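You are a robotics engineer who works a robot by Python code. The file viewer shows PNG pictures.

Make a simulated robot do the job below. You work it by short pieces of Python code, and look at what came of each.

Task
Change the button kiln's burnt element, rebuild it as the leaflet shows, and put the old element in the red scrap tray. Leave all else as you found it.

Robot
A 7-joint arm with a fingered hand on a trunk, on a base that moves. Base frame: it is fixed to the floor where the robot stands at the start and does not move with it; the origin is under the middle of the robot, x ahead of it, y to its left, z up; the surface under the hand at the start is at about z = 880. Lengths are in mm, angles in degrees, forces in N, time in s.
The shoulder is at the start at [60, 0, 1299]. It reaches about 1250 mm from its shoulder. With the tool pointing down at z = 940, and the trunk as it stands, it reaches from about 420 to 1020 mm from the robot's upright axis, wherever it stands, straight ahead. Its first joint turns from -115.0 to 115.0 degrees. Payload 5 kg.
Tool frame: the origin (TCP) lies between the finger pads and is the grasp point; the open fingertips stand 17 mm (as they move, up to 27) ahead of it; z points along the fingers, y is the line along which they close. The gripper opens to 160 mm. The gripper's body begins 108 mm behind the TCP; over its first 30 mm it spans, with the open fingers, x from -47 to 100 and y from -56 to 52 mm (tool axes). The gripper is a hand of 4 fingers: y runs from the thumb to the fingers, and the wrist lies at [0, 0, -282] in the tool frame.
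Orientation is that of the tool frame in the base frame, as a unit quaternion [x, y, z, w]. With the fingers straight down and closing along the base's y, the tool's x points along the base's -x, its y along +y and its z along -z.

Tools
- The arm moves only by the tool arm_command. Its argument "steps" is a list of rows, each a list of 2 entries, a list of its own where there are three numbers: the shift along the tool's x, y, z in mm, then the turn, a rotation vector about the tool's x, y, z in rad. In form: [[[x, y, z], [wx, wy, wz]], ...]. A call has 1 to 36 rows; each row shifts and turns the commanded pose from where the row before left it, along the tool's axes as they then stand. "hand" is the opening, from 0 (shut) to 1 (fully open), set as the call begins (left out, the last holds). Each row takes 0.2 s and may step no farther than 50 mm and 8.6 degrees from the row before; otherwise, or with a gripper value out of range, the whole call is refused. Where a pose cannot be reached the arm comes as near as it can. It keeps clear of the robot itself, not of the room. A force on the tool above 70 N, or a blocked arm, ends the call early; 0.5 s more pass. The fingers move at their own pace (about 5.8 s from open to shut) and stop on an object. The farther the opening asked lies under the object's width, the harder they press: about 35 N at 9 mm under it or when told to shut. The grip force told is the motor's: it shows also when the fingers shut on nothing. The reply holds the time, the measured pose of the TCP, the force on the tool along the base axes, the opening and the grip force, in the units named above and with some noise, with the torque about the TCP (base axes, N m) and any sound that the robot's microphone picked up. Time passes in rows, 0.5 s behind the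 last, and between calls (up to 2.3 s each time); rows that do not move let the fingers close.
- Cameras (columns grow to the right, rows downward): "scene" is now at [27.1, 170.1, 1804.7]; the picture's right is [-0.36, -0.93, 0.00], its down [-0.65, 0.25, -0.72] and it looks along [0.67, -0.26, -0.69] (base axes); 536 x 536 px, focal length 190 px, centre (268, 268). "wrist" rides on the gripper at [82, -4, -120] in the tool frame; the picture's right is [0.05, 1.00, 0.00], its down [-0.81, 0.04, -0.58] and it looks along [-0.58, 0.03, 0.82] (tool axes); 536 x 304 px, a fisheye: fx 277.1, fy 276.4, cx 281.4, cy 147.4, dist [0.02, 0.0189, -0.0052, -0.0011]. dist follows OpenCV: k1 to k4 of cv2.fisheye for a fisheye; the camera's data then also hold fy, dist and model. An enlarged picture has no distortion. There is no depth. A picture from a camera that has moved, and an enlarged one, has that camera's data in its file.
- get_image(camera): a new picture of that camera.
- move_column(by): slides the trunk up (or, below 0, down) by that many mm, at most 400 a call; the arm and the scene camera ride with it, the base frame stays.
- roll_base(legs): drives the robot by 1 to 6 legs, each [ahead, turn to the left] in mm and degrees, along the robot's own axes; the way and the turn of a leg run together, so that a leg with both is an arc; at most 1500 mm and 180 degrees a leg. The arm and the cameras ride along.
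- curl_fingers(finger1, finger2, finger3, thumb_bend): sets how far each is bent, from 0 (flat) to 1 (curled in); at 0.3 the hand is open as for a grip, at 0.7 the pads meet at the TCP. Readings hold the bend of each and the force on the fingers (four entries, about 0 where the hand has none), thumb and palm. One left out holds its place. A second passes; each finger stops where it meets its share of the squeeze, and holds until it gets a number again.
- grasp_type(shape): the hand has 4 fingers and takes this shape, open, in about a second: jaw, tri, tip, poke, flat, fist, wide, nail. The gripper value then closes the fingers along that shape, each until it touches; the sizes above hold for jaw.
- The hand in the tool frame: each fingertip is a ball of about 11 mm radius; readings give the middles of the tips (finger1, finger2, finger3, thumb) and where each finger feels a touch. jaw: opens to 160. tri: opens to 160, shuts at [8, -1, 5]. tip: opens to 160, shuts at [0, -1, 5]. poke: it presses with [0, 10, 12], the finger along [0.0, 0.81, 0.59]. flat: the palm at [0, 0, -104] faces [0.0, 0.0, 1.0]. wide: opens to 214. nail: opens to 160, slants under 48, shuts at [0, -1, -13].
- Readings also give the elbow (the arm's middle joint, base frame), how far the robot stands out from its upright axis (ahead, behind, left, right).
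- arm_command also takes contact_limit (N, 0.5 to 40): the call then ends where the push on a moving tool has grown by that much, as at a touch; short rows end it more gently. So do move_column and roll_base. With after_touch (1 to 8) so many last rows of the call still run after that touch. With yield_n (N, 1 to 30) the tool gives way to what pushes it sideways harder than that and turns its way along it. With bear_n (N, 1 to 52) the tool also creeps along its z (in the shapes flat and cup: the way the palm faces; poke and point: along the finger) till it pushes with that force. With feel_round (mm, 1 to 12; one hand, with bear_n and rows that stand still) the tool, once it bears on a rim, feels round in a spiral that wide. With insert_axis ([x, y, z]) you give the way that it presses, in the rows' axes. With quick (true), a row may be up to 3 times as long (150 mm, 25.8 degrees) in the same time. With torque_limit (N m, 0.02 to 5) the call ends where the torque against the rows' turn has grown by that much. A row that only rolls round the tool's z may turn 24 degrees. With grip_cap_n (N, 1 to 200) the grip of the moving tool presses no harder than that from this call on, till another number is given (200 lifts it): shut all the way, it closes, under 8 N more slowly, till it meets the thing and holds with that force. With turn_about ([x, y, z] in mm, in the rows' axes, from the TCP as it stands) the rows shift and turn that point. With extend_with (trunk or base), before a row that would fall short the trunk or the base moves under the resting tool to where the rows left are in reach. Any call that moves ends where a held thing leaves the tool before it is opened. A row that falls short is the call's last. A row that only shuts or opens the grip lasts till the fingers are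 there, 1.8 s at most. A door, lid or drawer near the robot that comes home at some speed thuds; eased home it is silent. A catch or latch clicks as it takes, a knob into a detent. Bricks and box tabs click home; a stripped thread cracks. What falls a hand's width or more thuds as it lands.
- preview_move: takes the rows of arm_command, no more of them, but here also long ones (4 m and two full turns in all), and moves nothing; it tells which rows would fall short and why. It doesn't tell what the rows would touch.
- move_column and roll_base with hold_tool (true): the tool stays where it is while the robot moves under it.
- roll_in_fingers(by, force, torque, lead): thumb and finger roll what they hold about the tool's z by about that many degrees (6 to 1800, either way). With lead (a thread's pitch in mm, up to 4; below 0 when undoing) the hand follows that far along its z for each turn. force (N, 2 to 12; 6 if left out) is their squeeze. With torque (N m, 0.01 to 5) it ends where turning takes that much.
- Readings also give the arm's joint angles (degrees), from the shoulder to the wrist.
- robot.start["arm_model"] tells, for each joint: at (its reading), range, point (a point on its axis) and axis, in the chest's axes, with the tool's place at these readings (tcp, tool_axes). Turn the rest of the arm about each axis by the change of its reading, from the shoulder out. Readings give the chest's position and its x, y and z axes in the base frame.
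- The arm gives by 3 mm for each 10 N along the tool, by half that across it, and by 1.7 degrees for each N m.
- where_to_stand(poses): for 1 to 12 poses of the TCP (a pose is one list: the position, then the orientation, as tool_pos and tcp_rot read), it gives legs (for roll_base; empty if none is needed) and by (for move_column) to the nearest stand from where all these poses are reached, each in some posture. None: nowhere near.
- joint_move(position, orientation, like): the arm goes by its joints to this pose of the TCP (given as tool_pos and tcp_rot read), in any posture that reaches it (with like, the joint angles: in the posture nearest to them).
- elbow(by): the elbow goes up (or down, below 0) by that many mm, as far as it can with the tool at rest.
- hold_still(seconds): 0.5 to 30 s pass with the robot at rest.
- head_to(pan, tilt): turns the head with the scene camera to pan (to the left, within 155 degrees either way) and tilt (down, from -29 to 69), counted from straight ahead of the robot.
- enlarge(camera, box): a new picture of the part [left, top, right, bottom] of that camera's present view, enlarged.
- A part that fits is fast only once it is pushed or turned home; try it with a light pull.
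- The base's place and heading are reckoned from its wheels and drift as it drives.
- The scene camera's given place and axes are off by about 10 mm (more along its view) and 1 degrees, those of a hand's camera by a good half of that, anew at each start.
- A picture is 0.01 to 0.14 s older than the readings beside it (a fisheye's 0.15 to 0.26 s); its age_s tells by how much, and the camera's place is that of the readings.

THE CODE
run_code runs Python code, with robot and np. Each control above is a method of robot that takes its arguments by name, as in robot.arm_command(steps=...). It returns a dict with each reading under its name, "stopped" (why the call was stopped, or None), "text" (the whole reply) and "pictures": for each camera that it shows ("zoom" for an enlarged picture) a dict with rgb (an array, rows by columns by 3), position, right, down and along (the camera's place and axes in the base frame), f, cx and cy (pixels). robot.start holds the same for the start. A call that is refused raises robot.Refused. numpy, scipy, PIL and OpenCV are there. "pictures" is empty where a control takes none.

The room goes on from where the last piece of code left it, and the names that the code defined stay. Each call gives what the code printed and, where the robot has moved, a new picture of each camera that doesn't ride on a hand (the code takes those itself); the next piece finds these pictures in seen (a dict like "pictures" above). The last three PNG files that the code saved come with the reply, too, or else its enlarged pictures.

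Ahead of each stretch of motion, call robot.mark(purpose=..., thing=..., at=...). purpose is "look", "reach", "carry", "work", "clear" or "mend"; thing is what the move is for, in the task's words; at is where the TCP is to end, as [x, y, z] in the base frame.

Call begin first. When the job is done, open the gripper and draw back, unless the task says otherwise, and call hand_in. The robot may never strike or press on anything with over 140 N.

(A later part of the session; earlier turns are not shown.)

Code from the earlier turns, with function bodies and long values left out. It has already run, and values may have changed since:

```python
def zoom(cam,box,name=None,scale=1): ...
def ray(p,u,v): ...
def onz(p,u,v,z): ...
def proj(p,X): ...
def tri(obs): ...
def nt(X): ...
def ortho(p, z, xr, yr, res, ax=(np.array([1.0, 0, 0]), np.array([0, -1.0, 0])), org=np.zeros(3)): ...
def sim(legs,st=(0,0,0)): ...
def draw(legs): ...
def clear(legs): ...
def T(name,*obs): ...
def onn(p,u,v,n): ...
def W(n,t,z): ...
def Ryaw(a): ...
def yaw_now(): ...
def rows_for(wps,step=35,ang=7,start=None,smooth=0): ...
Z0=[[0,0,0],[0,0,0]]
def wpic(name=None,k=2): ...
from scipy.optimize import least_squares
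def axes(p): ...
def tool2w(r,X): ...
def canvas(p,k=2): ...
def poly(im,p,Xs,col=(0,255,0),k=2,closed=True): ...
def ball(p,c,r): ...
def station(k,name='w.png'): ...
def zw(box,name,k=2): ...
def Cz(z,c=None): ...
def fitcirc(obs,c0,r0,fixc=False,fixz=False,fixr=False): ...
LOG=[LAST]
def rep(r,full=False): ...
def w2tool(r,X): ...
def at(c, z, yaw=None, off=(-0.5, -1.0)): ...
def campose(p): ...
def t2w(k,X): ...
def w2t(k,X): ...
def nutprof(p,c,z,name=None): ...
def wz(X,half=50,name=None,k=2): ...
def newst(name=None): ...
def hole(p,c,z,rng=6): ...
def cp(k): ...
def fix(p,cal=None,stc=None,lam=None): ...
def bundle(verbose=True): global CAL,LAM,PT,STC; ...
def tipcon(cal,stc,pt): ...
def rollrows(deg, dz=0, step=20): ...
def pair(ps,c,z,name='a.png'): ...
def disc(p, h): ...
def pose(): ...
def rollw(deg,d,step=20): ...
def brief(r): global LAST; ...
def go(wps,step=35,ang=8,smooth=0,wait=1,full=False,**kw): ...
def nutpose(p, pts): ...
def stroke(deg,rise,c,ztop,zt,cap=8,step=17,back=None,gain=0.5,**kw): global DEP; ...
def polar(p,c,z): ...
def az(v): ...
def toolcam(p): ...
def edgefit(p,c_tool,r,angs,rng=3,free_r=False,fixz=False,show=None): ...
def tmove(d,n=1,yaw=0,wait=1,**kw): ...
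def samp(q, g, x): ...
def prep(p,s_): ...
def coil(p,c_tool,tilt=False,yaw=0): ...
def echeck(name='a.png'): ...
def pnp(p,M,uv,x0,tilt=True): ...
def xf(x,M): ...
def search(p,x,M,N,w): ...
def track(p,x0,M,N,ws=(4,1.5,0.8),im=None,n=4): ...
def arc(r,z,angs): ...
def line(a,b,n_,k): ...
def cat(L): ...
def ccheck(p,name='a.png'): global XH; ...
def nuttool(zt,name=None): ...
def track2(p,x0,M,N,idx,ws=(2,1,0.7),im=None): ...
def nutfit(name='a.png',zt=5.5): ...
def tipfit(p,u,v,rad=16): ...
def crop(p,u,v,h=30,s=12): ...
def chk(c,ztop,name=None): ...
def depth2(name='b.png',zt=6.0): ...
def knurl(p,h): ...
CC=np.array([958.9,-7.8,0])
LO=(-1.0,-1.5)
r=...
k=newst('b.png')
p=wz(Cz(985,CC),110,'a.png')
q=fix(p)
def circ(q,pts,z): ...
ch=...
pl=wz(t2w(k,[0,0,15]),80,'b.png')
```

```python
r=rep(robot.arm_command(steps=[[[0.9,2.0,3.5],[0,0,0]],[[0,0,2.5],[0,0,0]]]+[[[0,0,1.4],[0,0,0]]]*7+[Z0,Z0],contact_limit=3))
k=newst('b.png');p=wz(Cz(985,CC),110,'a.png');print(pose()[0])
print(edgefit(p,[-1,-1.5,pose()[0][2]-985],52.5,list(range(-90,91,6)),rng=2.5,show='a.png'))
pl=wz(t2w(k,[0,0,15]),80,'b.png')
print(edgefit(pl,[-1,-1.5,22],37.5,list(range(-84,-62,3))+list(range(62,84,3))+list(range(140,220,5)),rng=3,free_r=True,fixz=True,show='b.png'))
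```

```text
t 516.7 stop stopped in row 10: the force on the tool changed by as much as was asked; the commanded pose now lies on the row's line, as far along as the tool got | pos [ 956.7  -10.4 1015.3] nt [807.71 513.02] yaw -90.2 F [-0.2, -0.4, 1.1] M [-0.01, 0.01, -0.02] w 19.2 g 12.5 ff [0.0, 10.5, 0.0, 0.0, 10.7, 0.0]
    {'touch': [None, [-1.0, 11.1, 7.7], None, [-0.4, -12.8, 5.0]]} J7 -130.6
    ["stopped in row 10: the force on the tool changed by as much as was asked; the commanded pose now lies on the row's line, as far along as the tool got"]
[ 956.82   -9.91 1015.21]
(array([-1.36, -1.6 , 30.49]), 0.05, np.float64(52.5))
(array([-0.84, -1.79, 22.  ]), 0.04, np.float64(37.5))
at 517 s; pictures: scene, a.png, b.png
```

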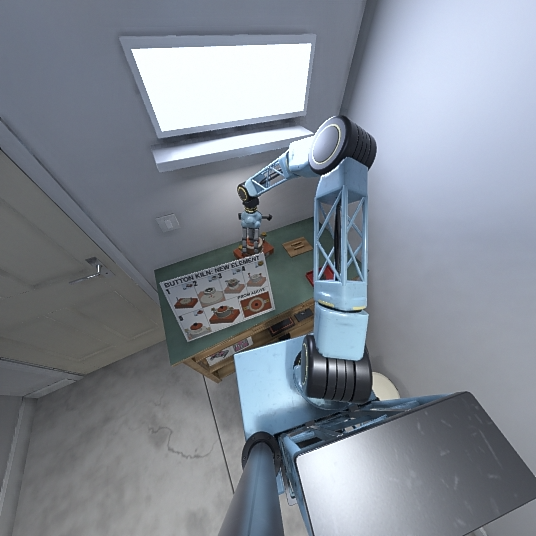

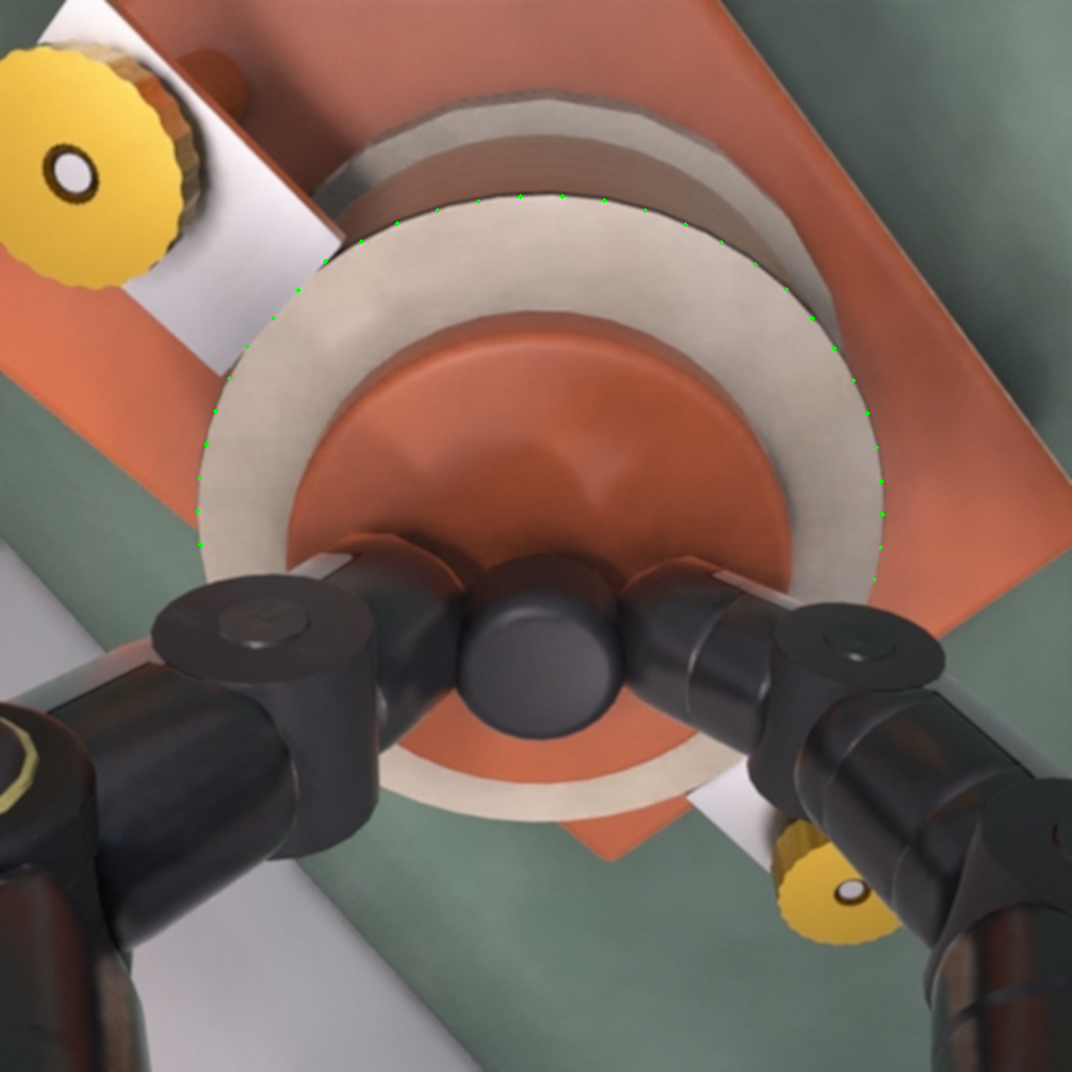

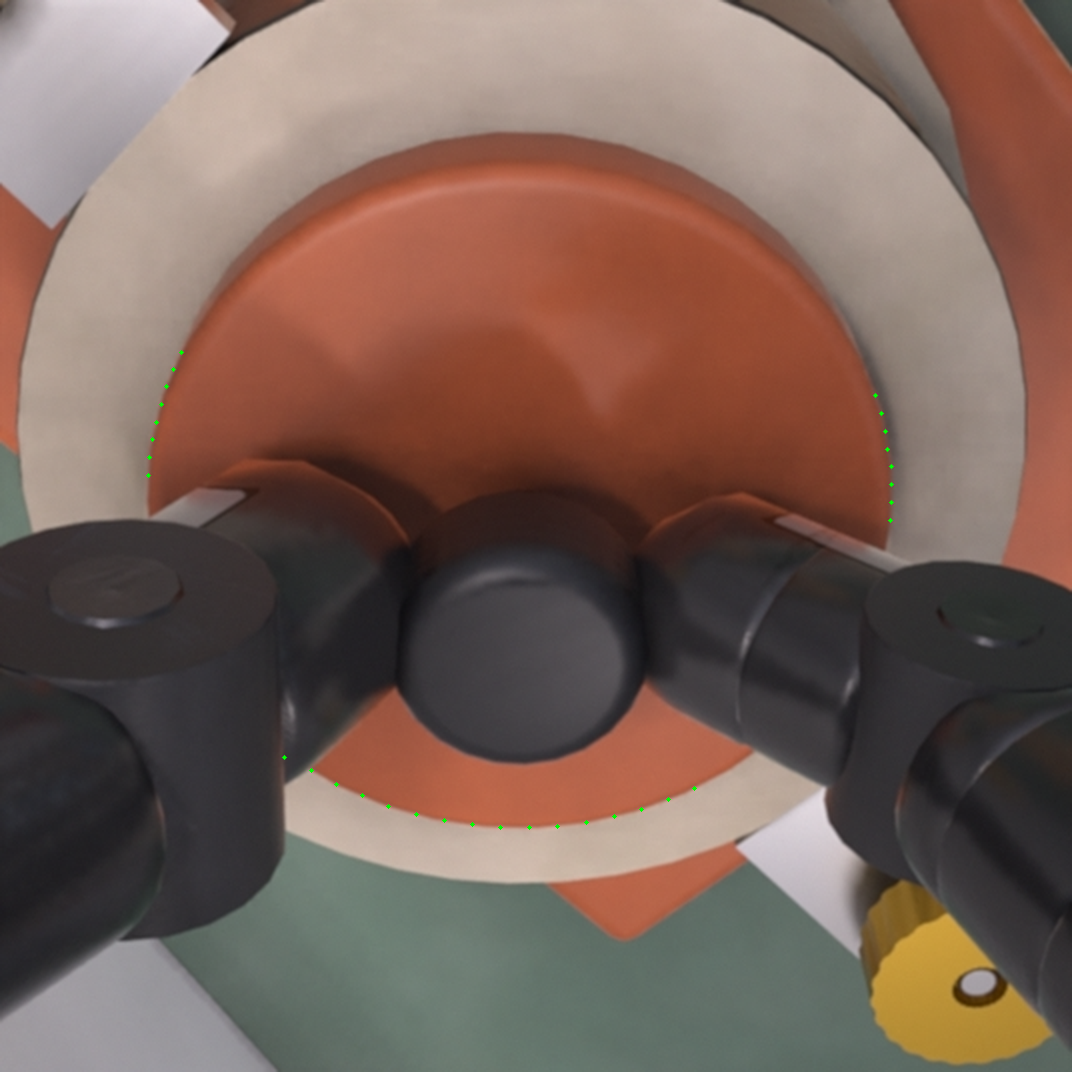

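```python
END=W(690,670,1080)
robot.mark(purpose='clear',thing='lid',at=END.tolist())
r=rep(robot.arm_command(steps=[Z0,[[0,0,-10],[0,0,0]],[[0,0,-14],[0,0,0]],[[0,0,-14],[0,0,0]]],hand=0.3))
k=newst();p=wz(Cz(985,CC),125,'a.png')
if not r['stopped']:
    r=go([(W(800,585,1056),-90),(END,-90)],step=30,smooth=2,wait=1,hand=0.55)
k=newst('b.png');zoom('scene',[228,220,278,270],'c.png',2)
```

```text
t 519.0 stop None | pos [ 956.7  -11.6 1054.9] nt [807.08 514.04] yaw -90.3 F [1.4, 0.5, 0.1] M [-0.05, 0.0, -0.03] w 47.2 g 0.0 ff [0.0, 0.1, 0.0, 0.0, 0.0, 0.1]
    {} J7 -131.9
t 521.1 stop None | pos [ 940.1 -205.7 1078.6] nt [690.68 670.28] yaw -90.2 F [0.1, 0.3, -0.1] M [-0.06, -0.01, 0.02] w 87.6 g 0.1 ff [0.0, 0.1, 0.1, 0.0, 0.0, 0.0]
    {} J7 -146.0
at 521 s; pictures: scene, a.png, b.png, c.png
```

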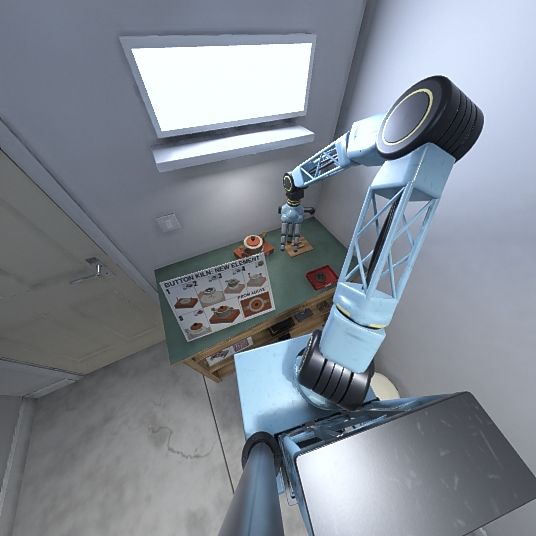

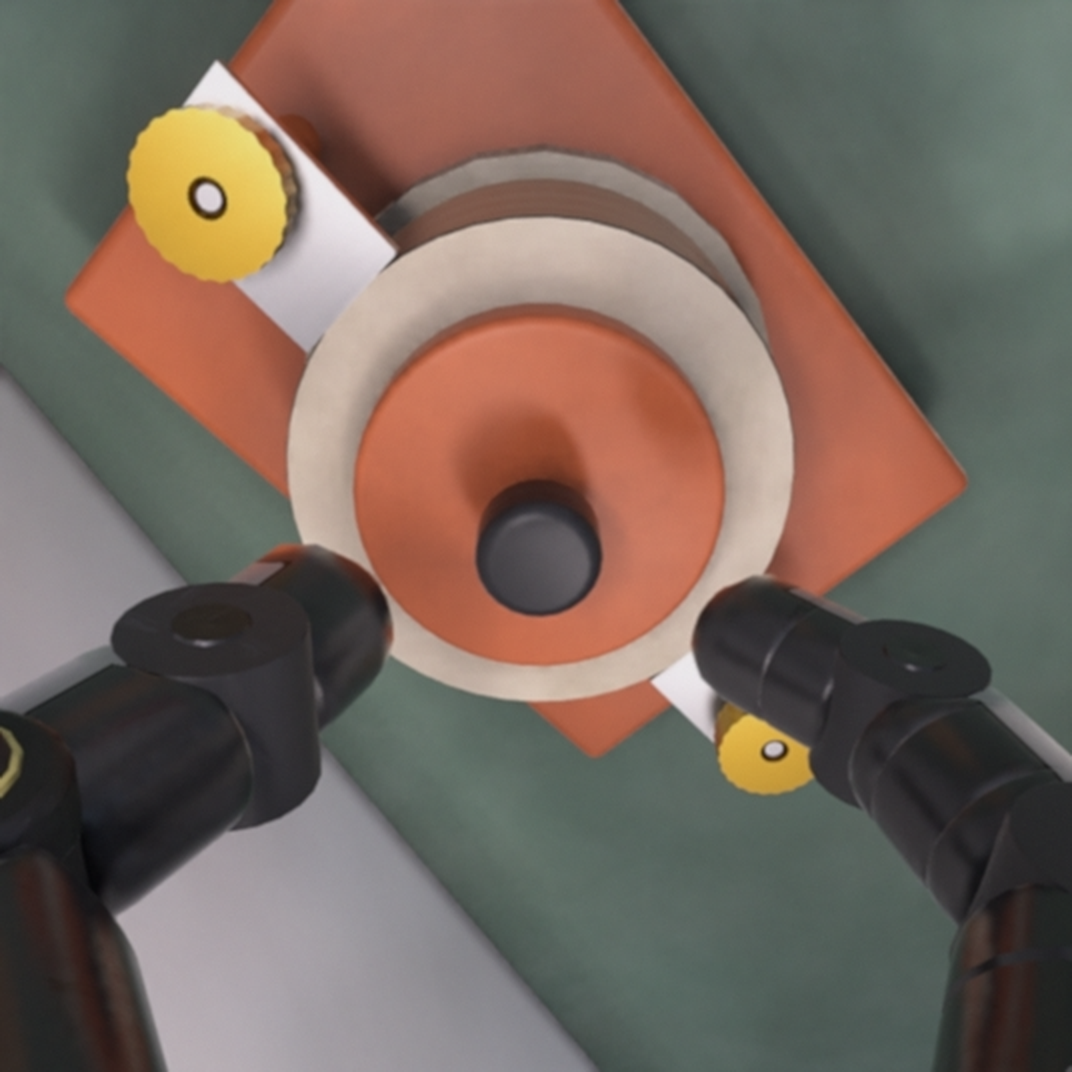

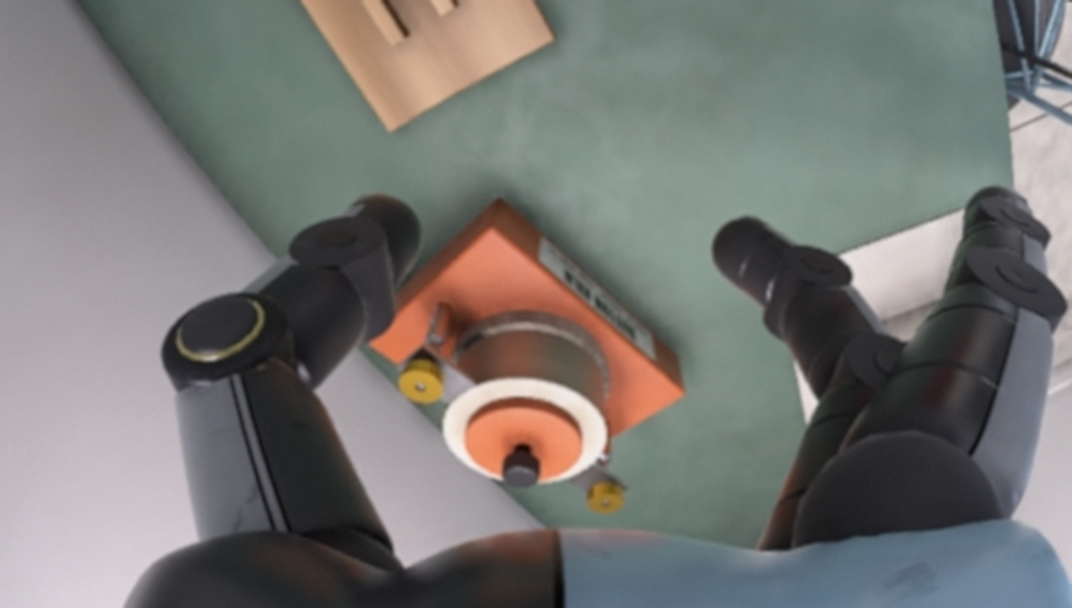

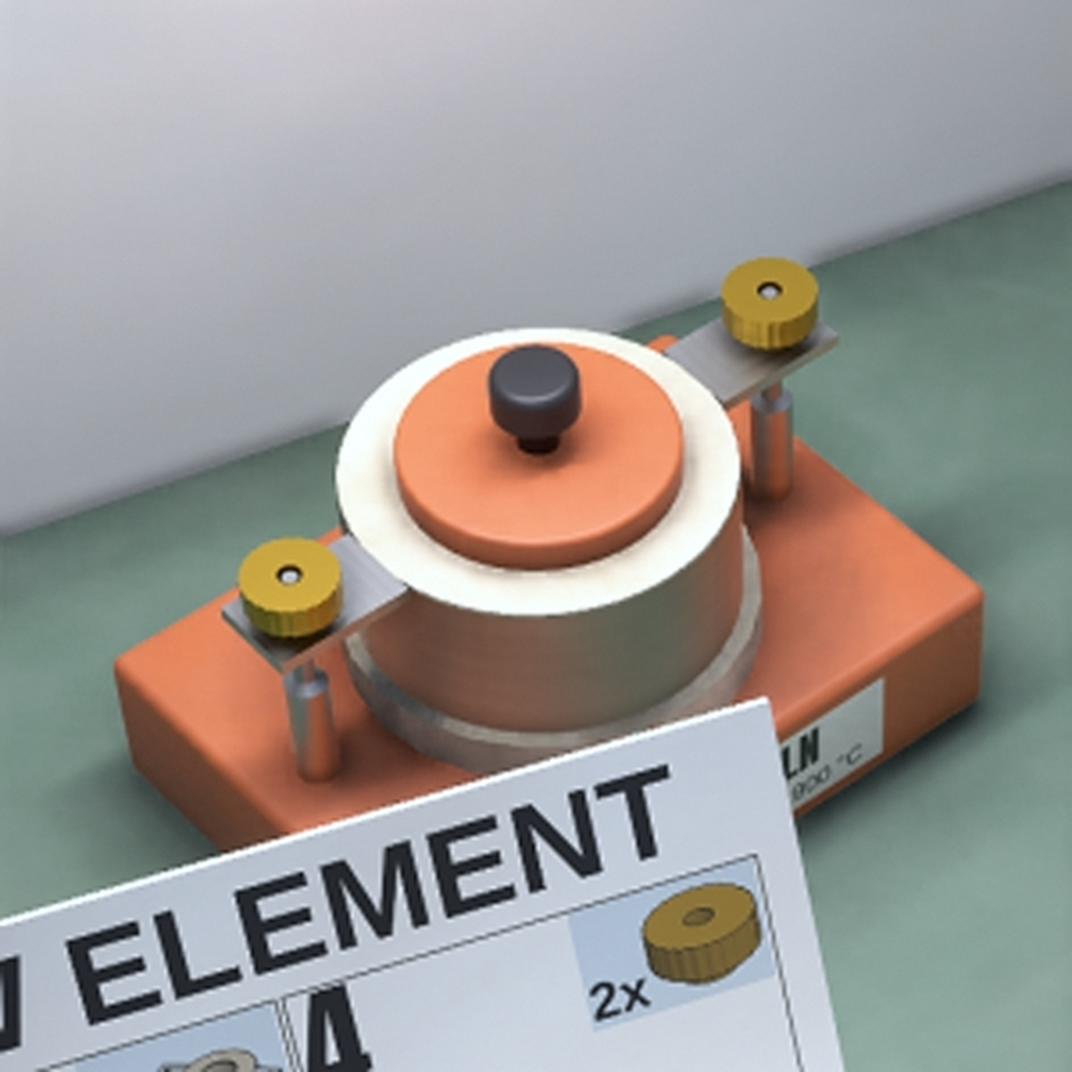

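```python
zoom('scene',[150,180,370,370],'a.png',2)
zoom('scene',[160,240,280,350],'b.png',2)
p=wz(Cz(965,CC),90,'c.png')
for r in LOG:
    ex=[l for l in r['text'].split('\n') if any(w in l.lower() for w in ('sound','heard','crack','thud','click','snap'))]
    if ex: print(r['t'],ex)
print('max force',max(np.linalg.norm(r['contact_force']) for r in LOG))
```

```text
288.1 ['heard: pop']
314.9 ['heard: snap']
max force 11.971215477135143
at 521 s; pictures: a.png, b.png, c.png
```

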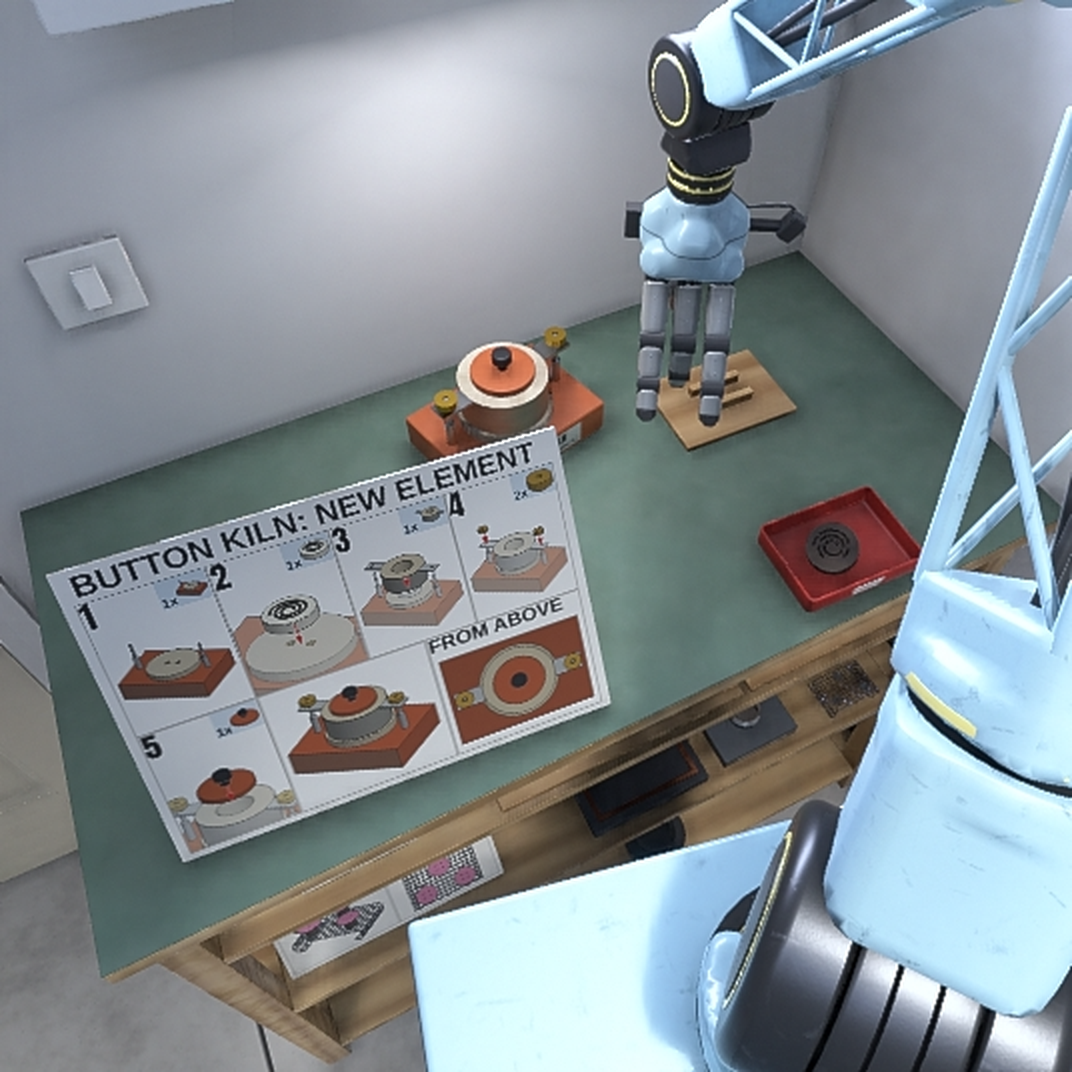

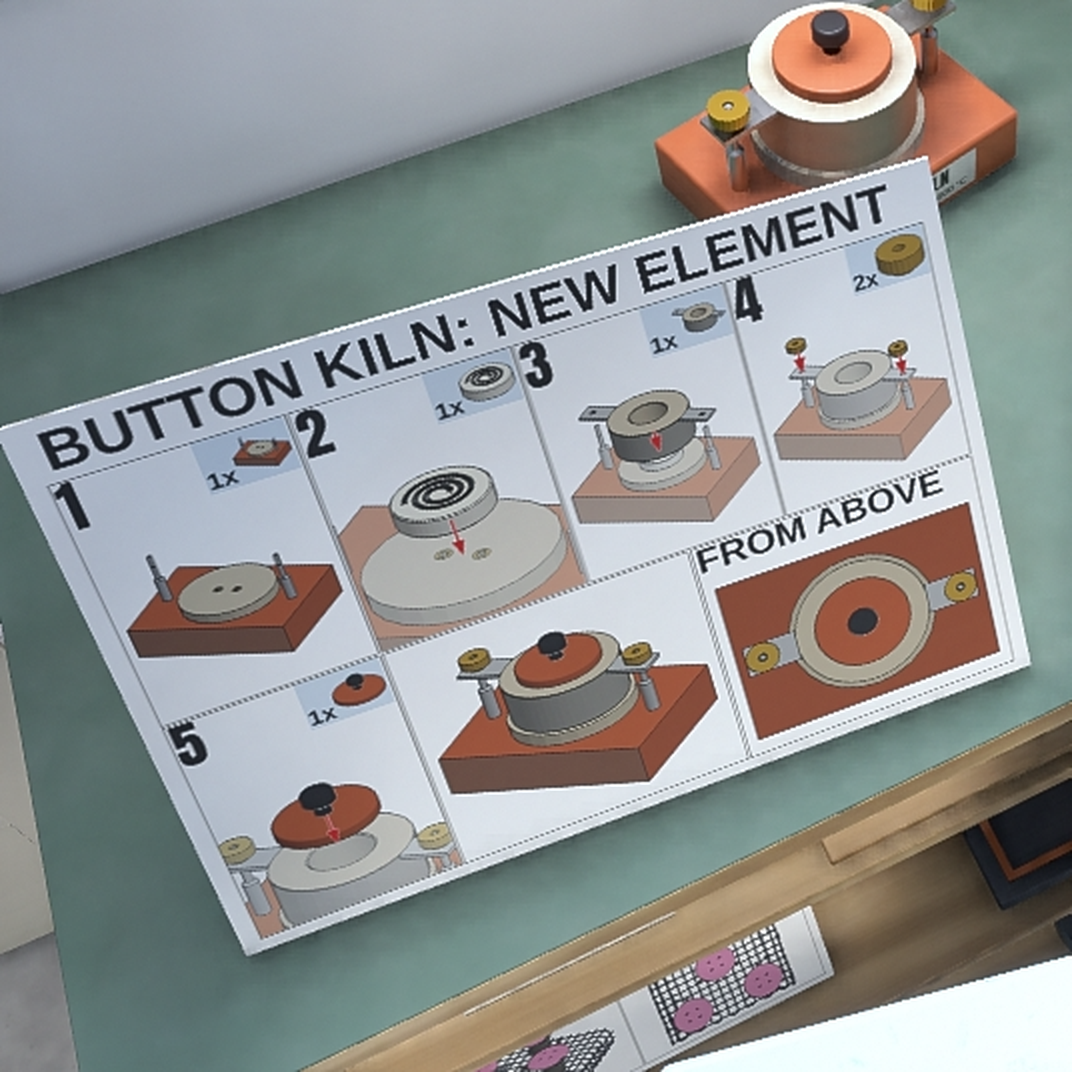

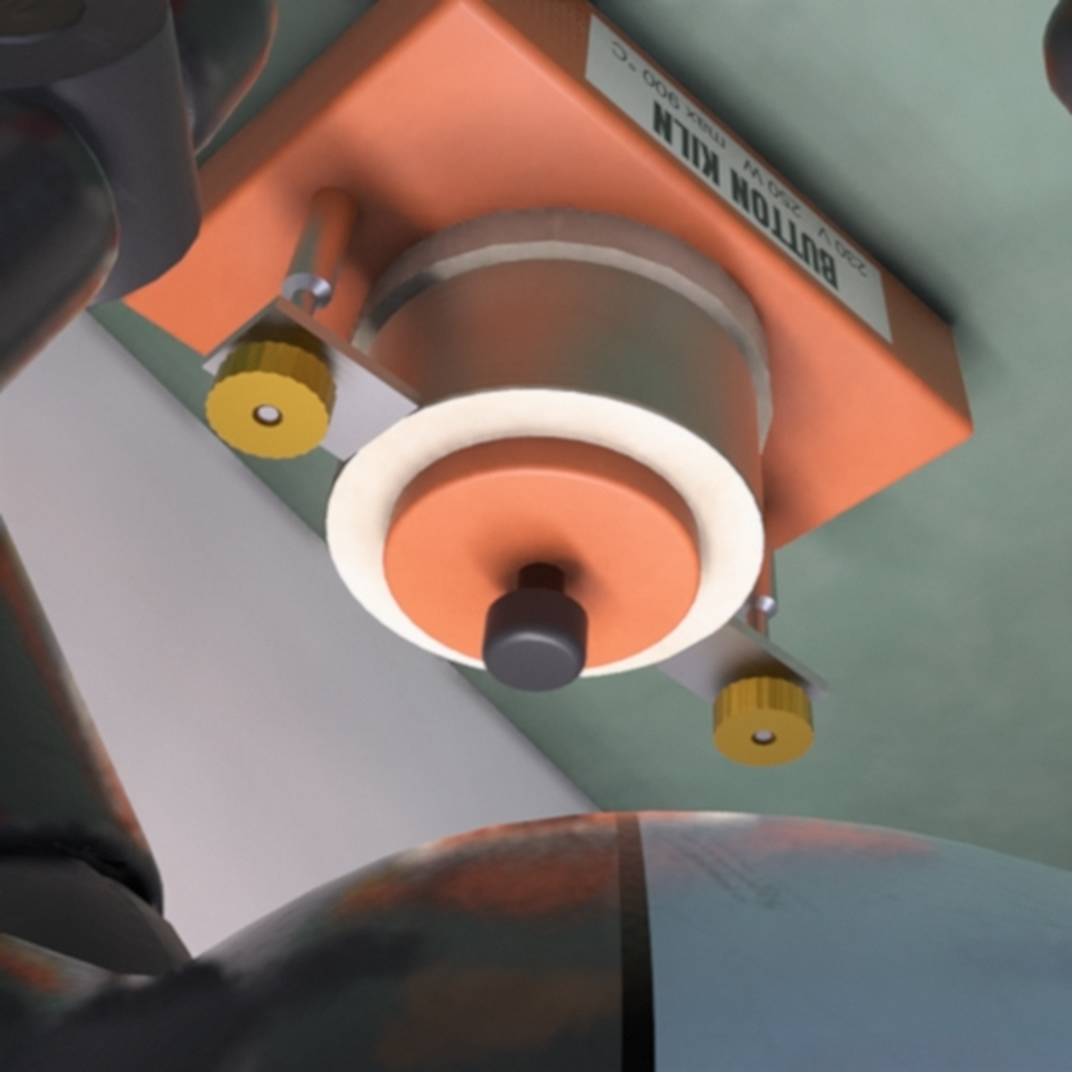

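Request:
hand_in()

```text
Handed in.
```

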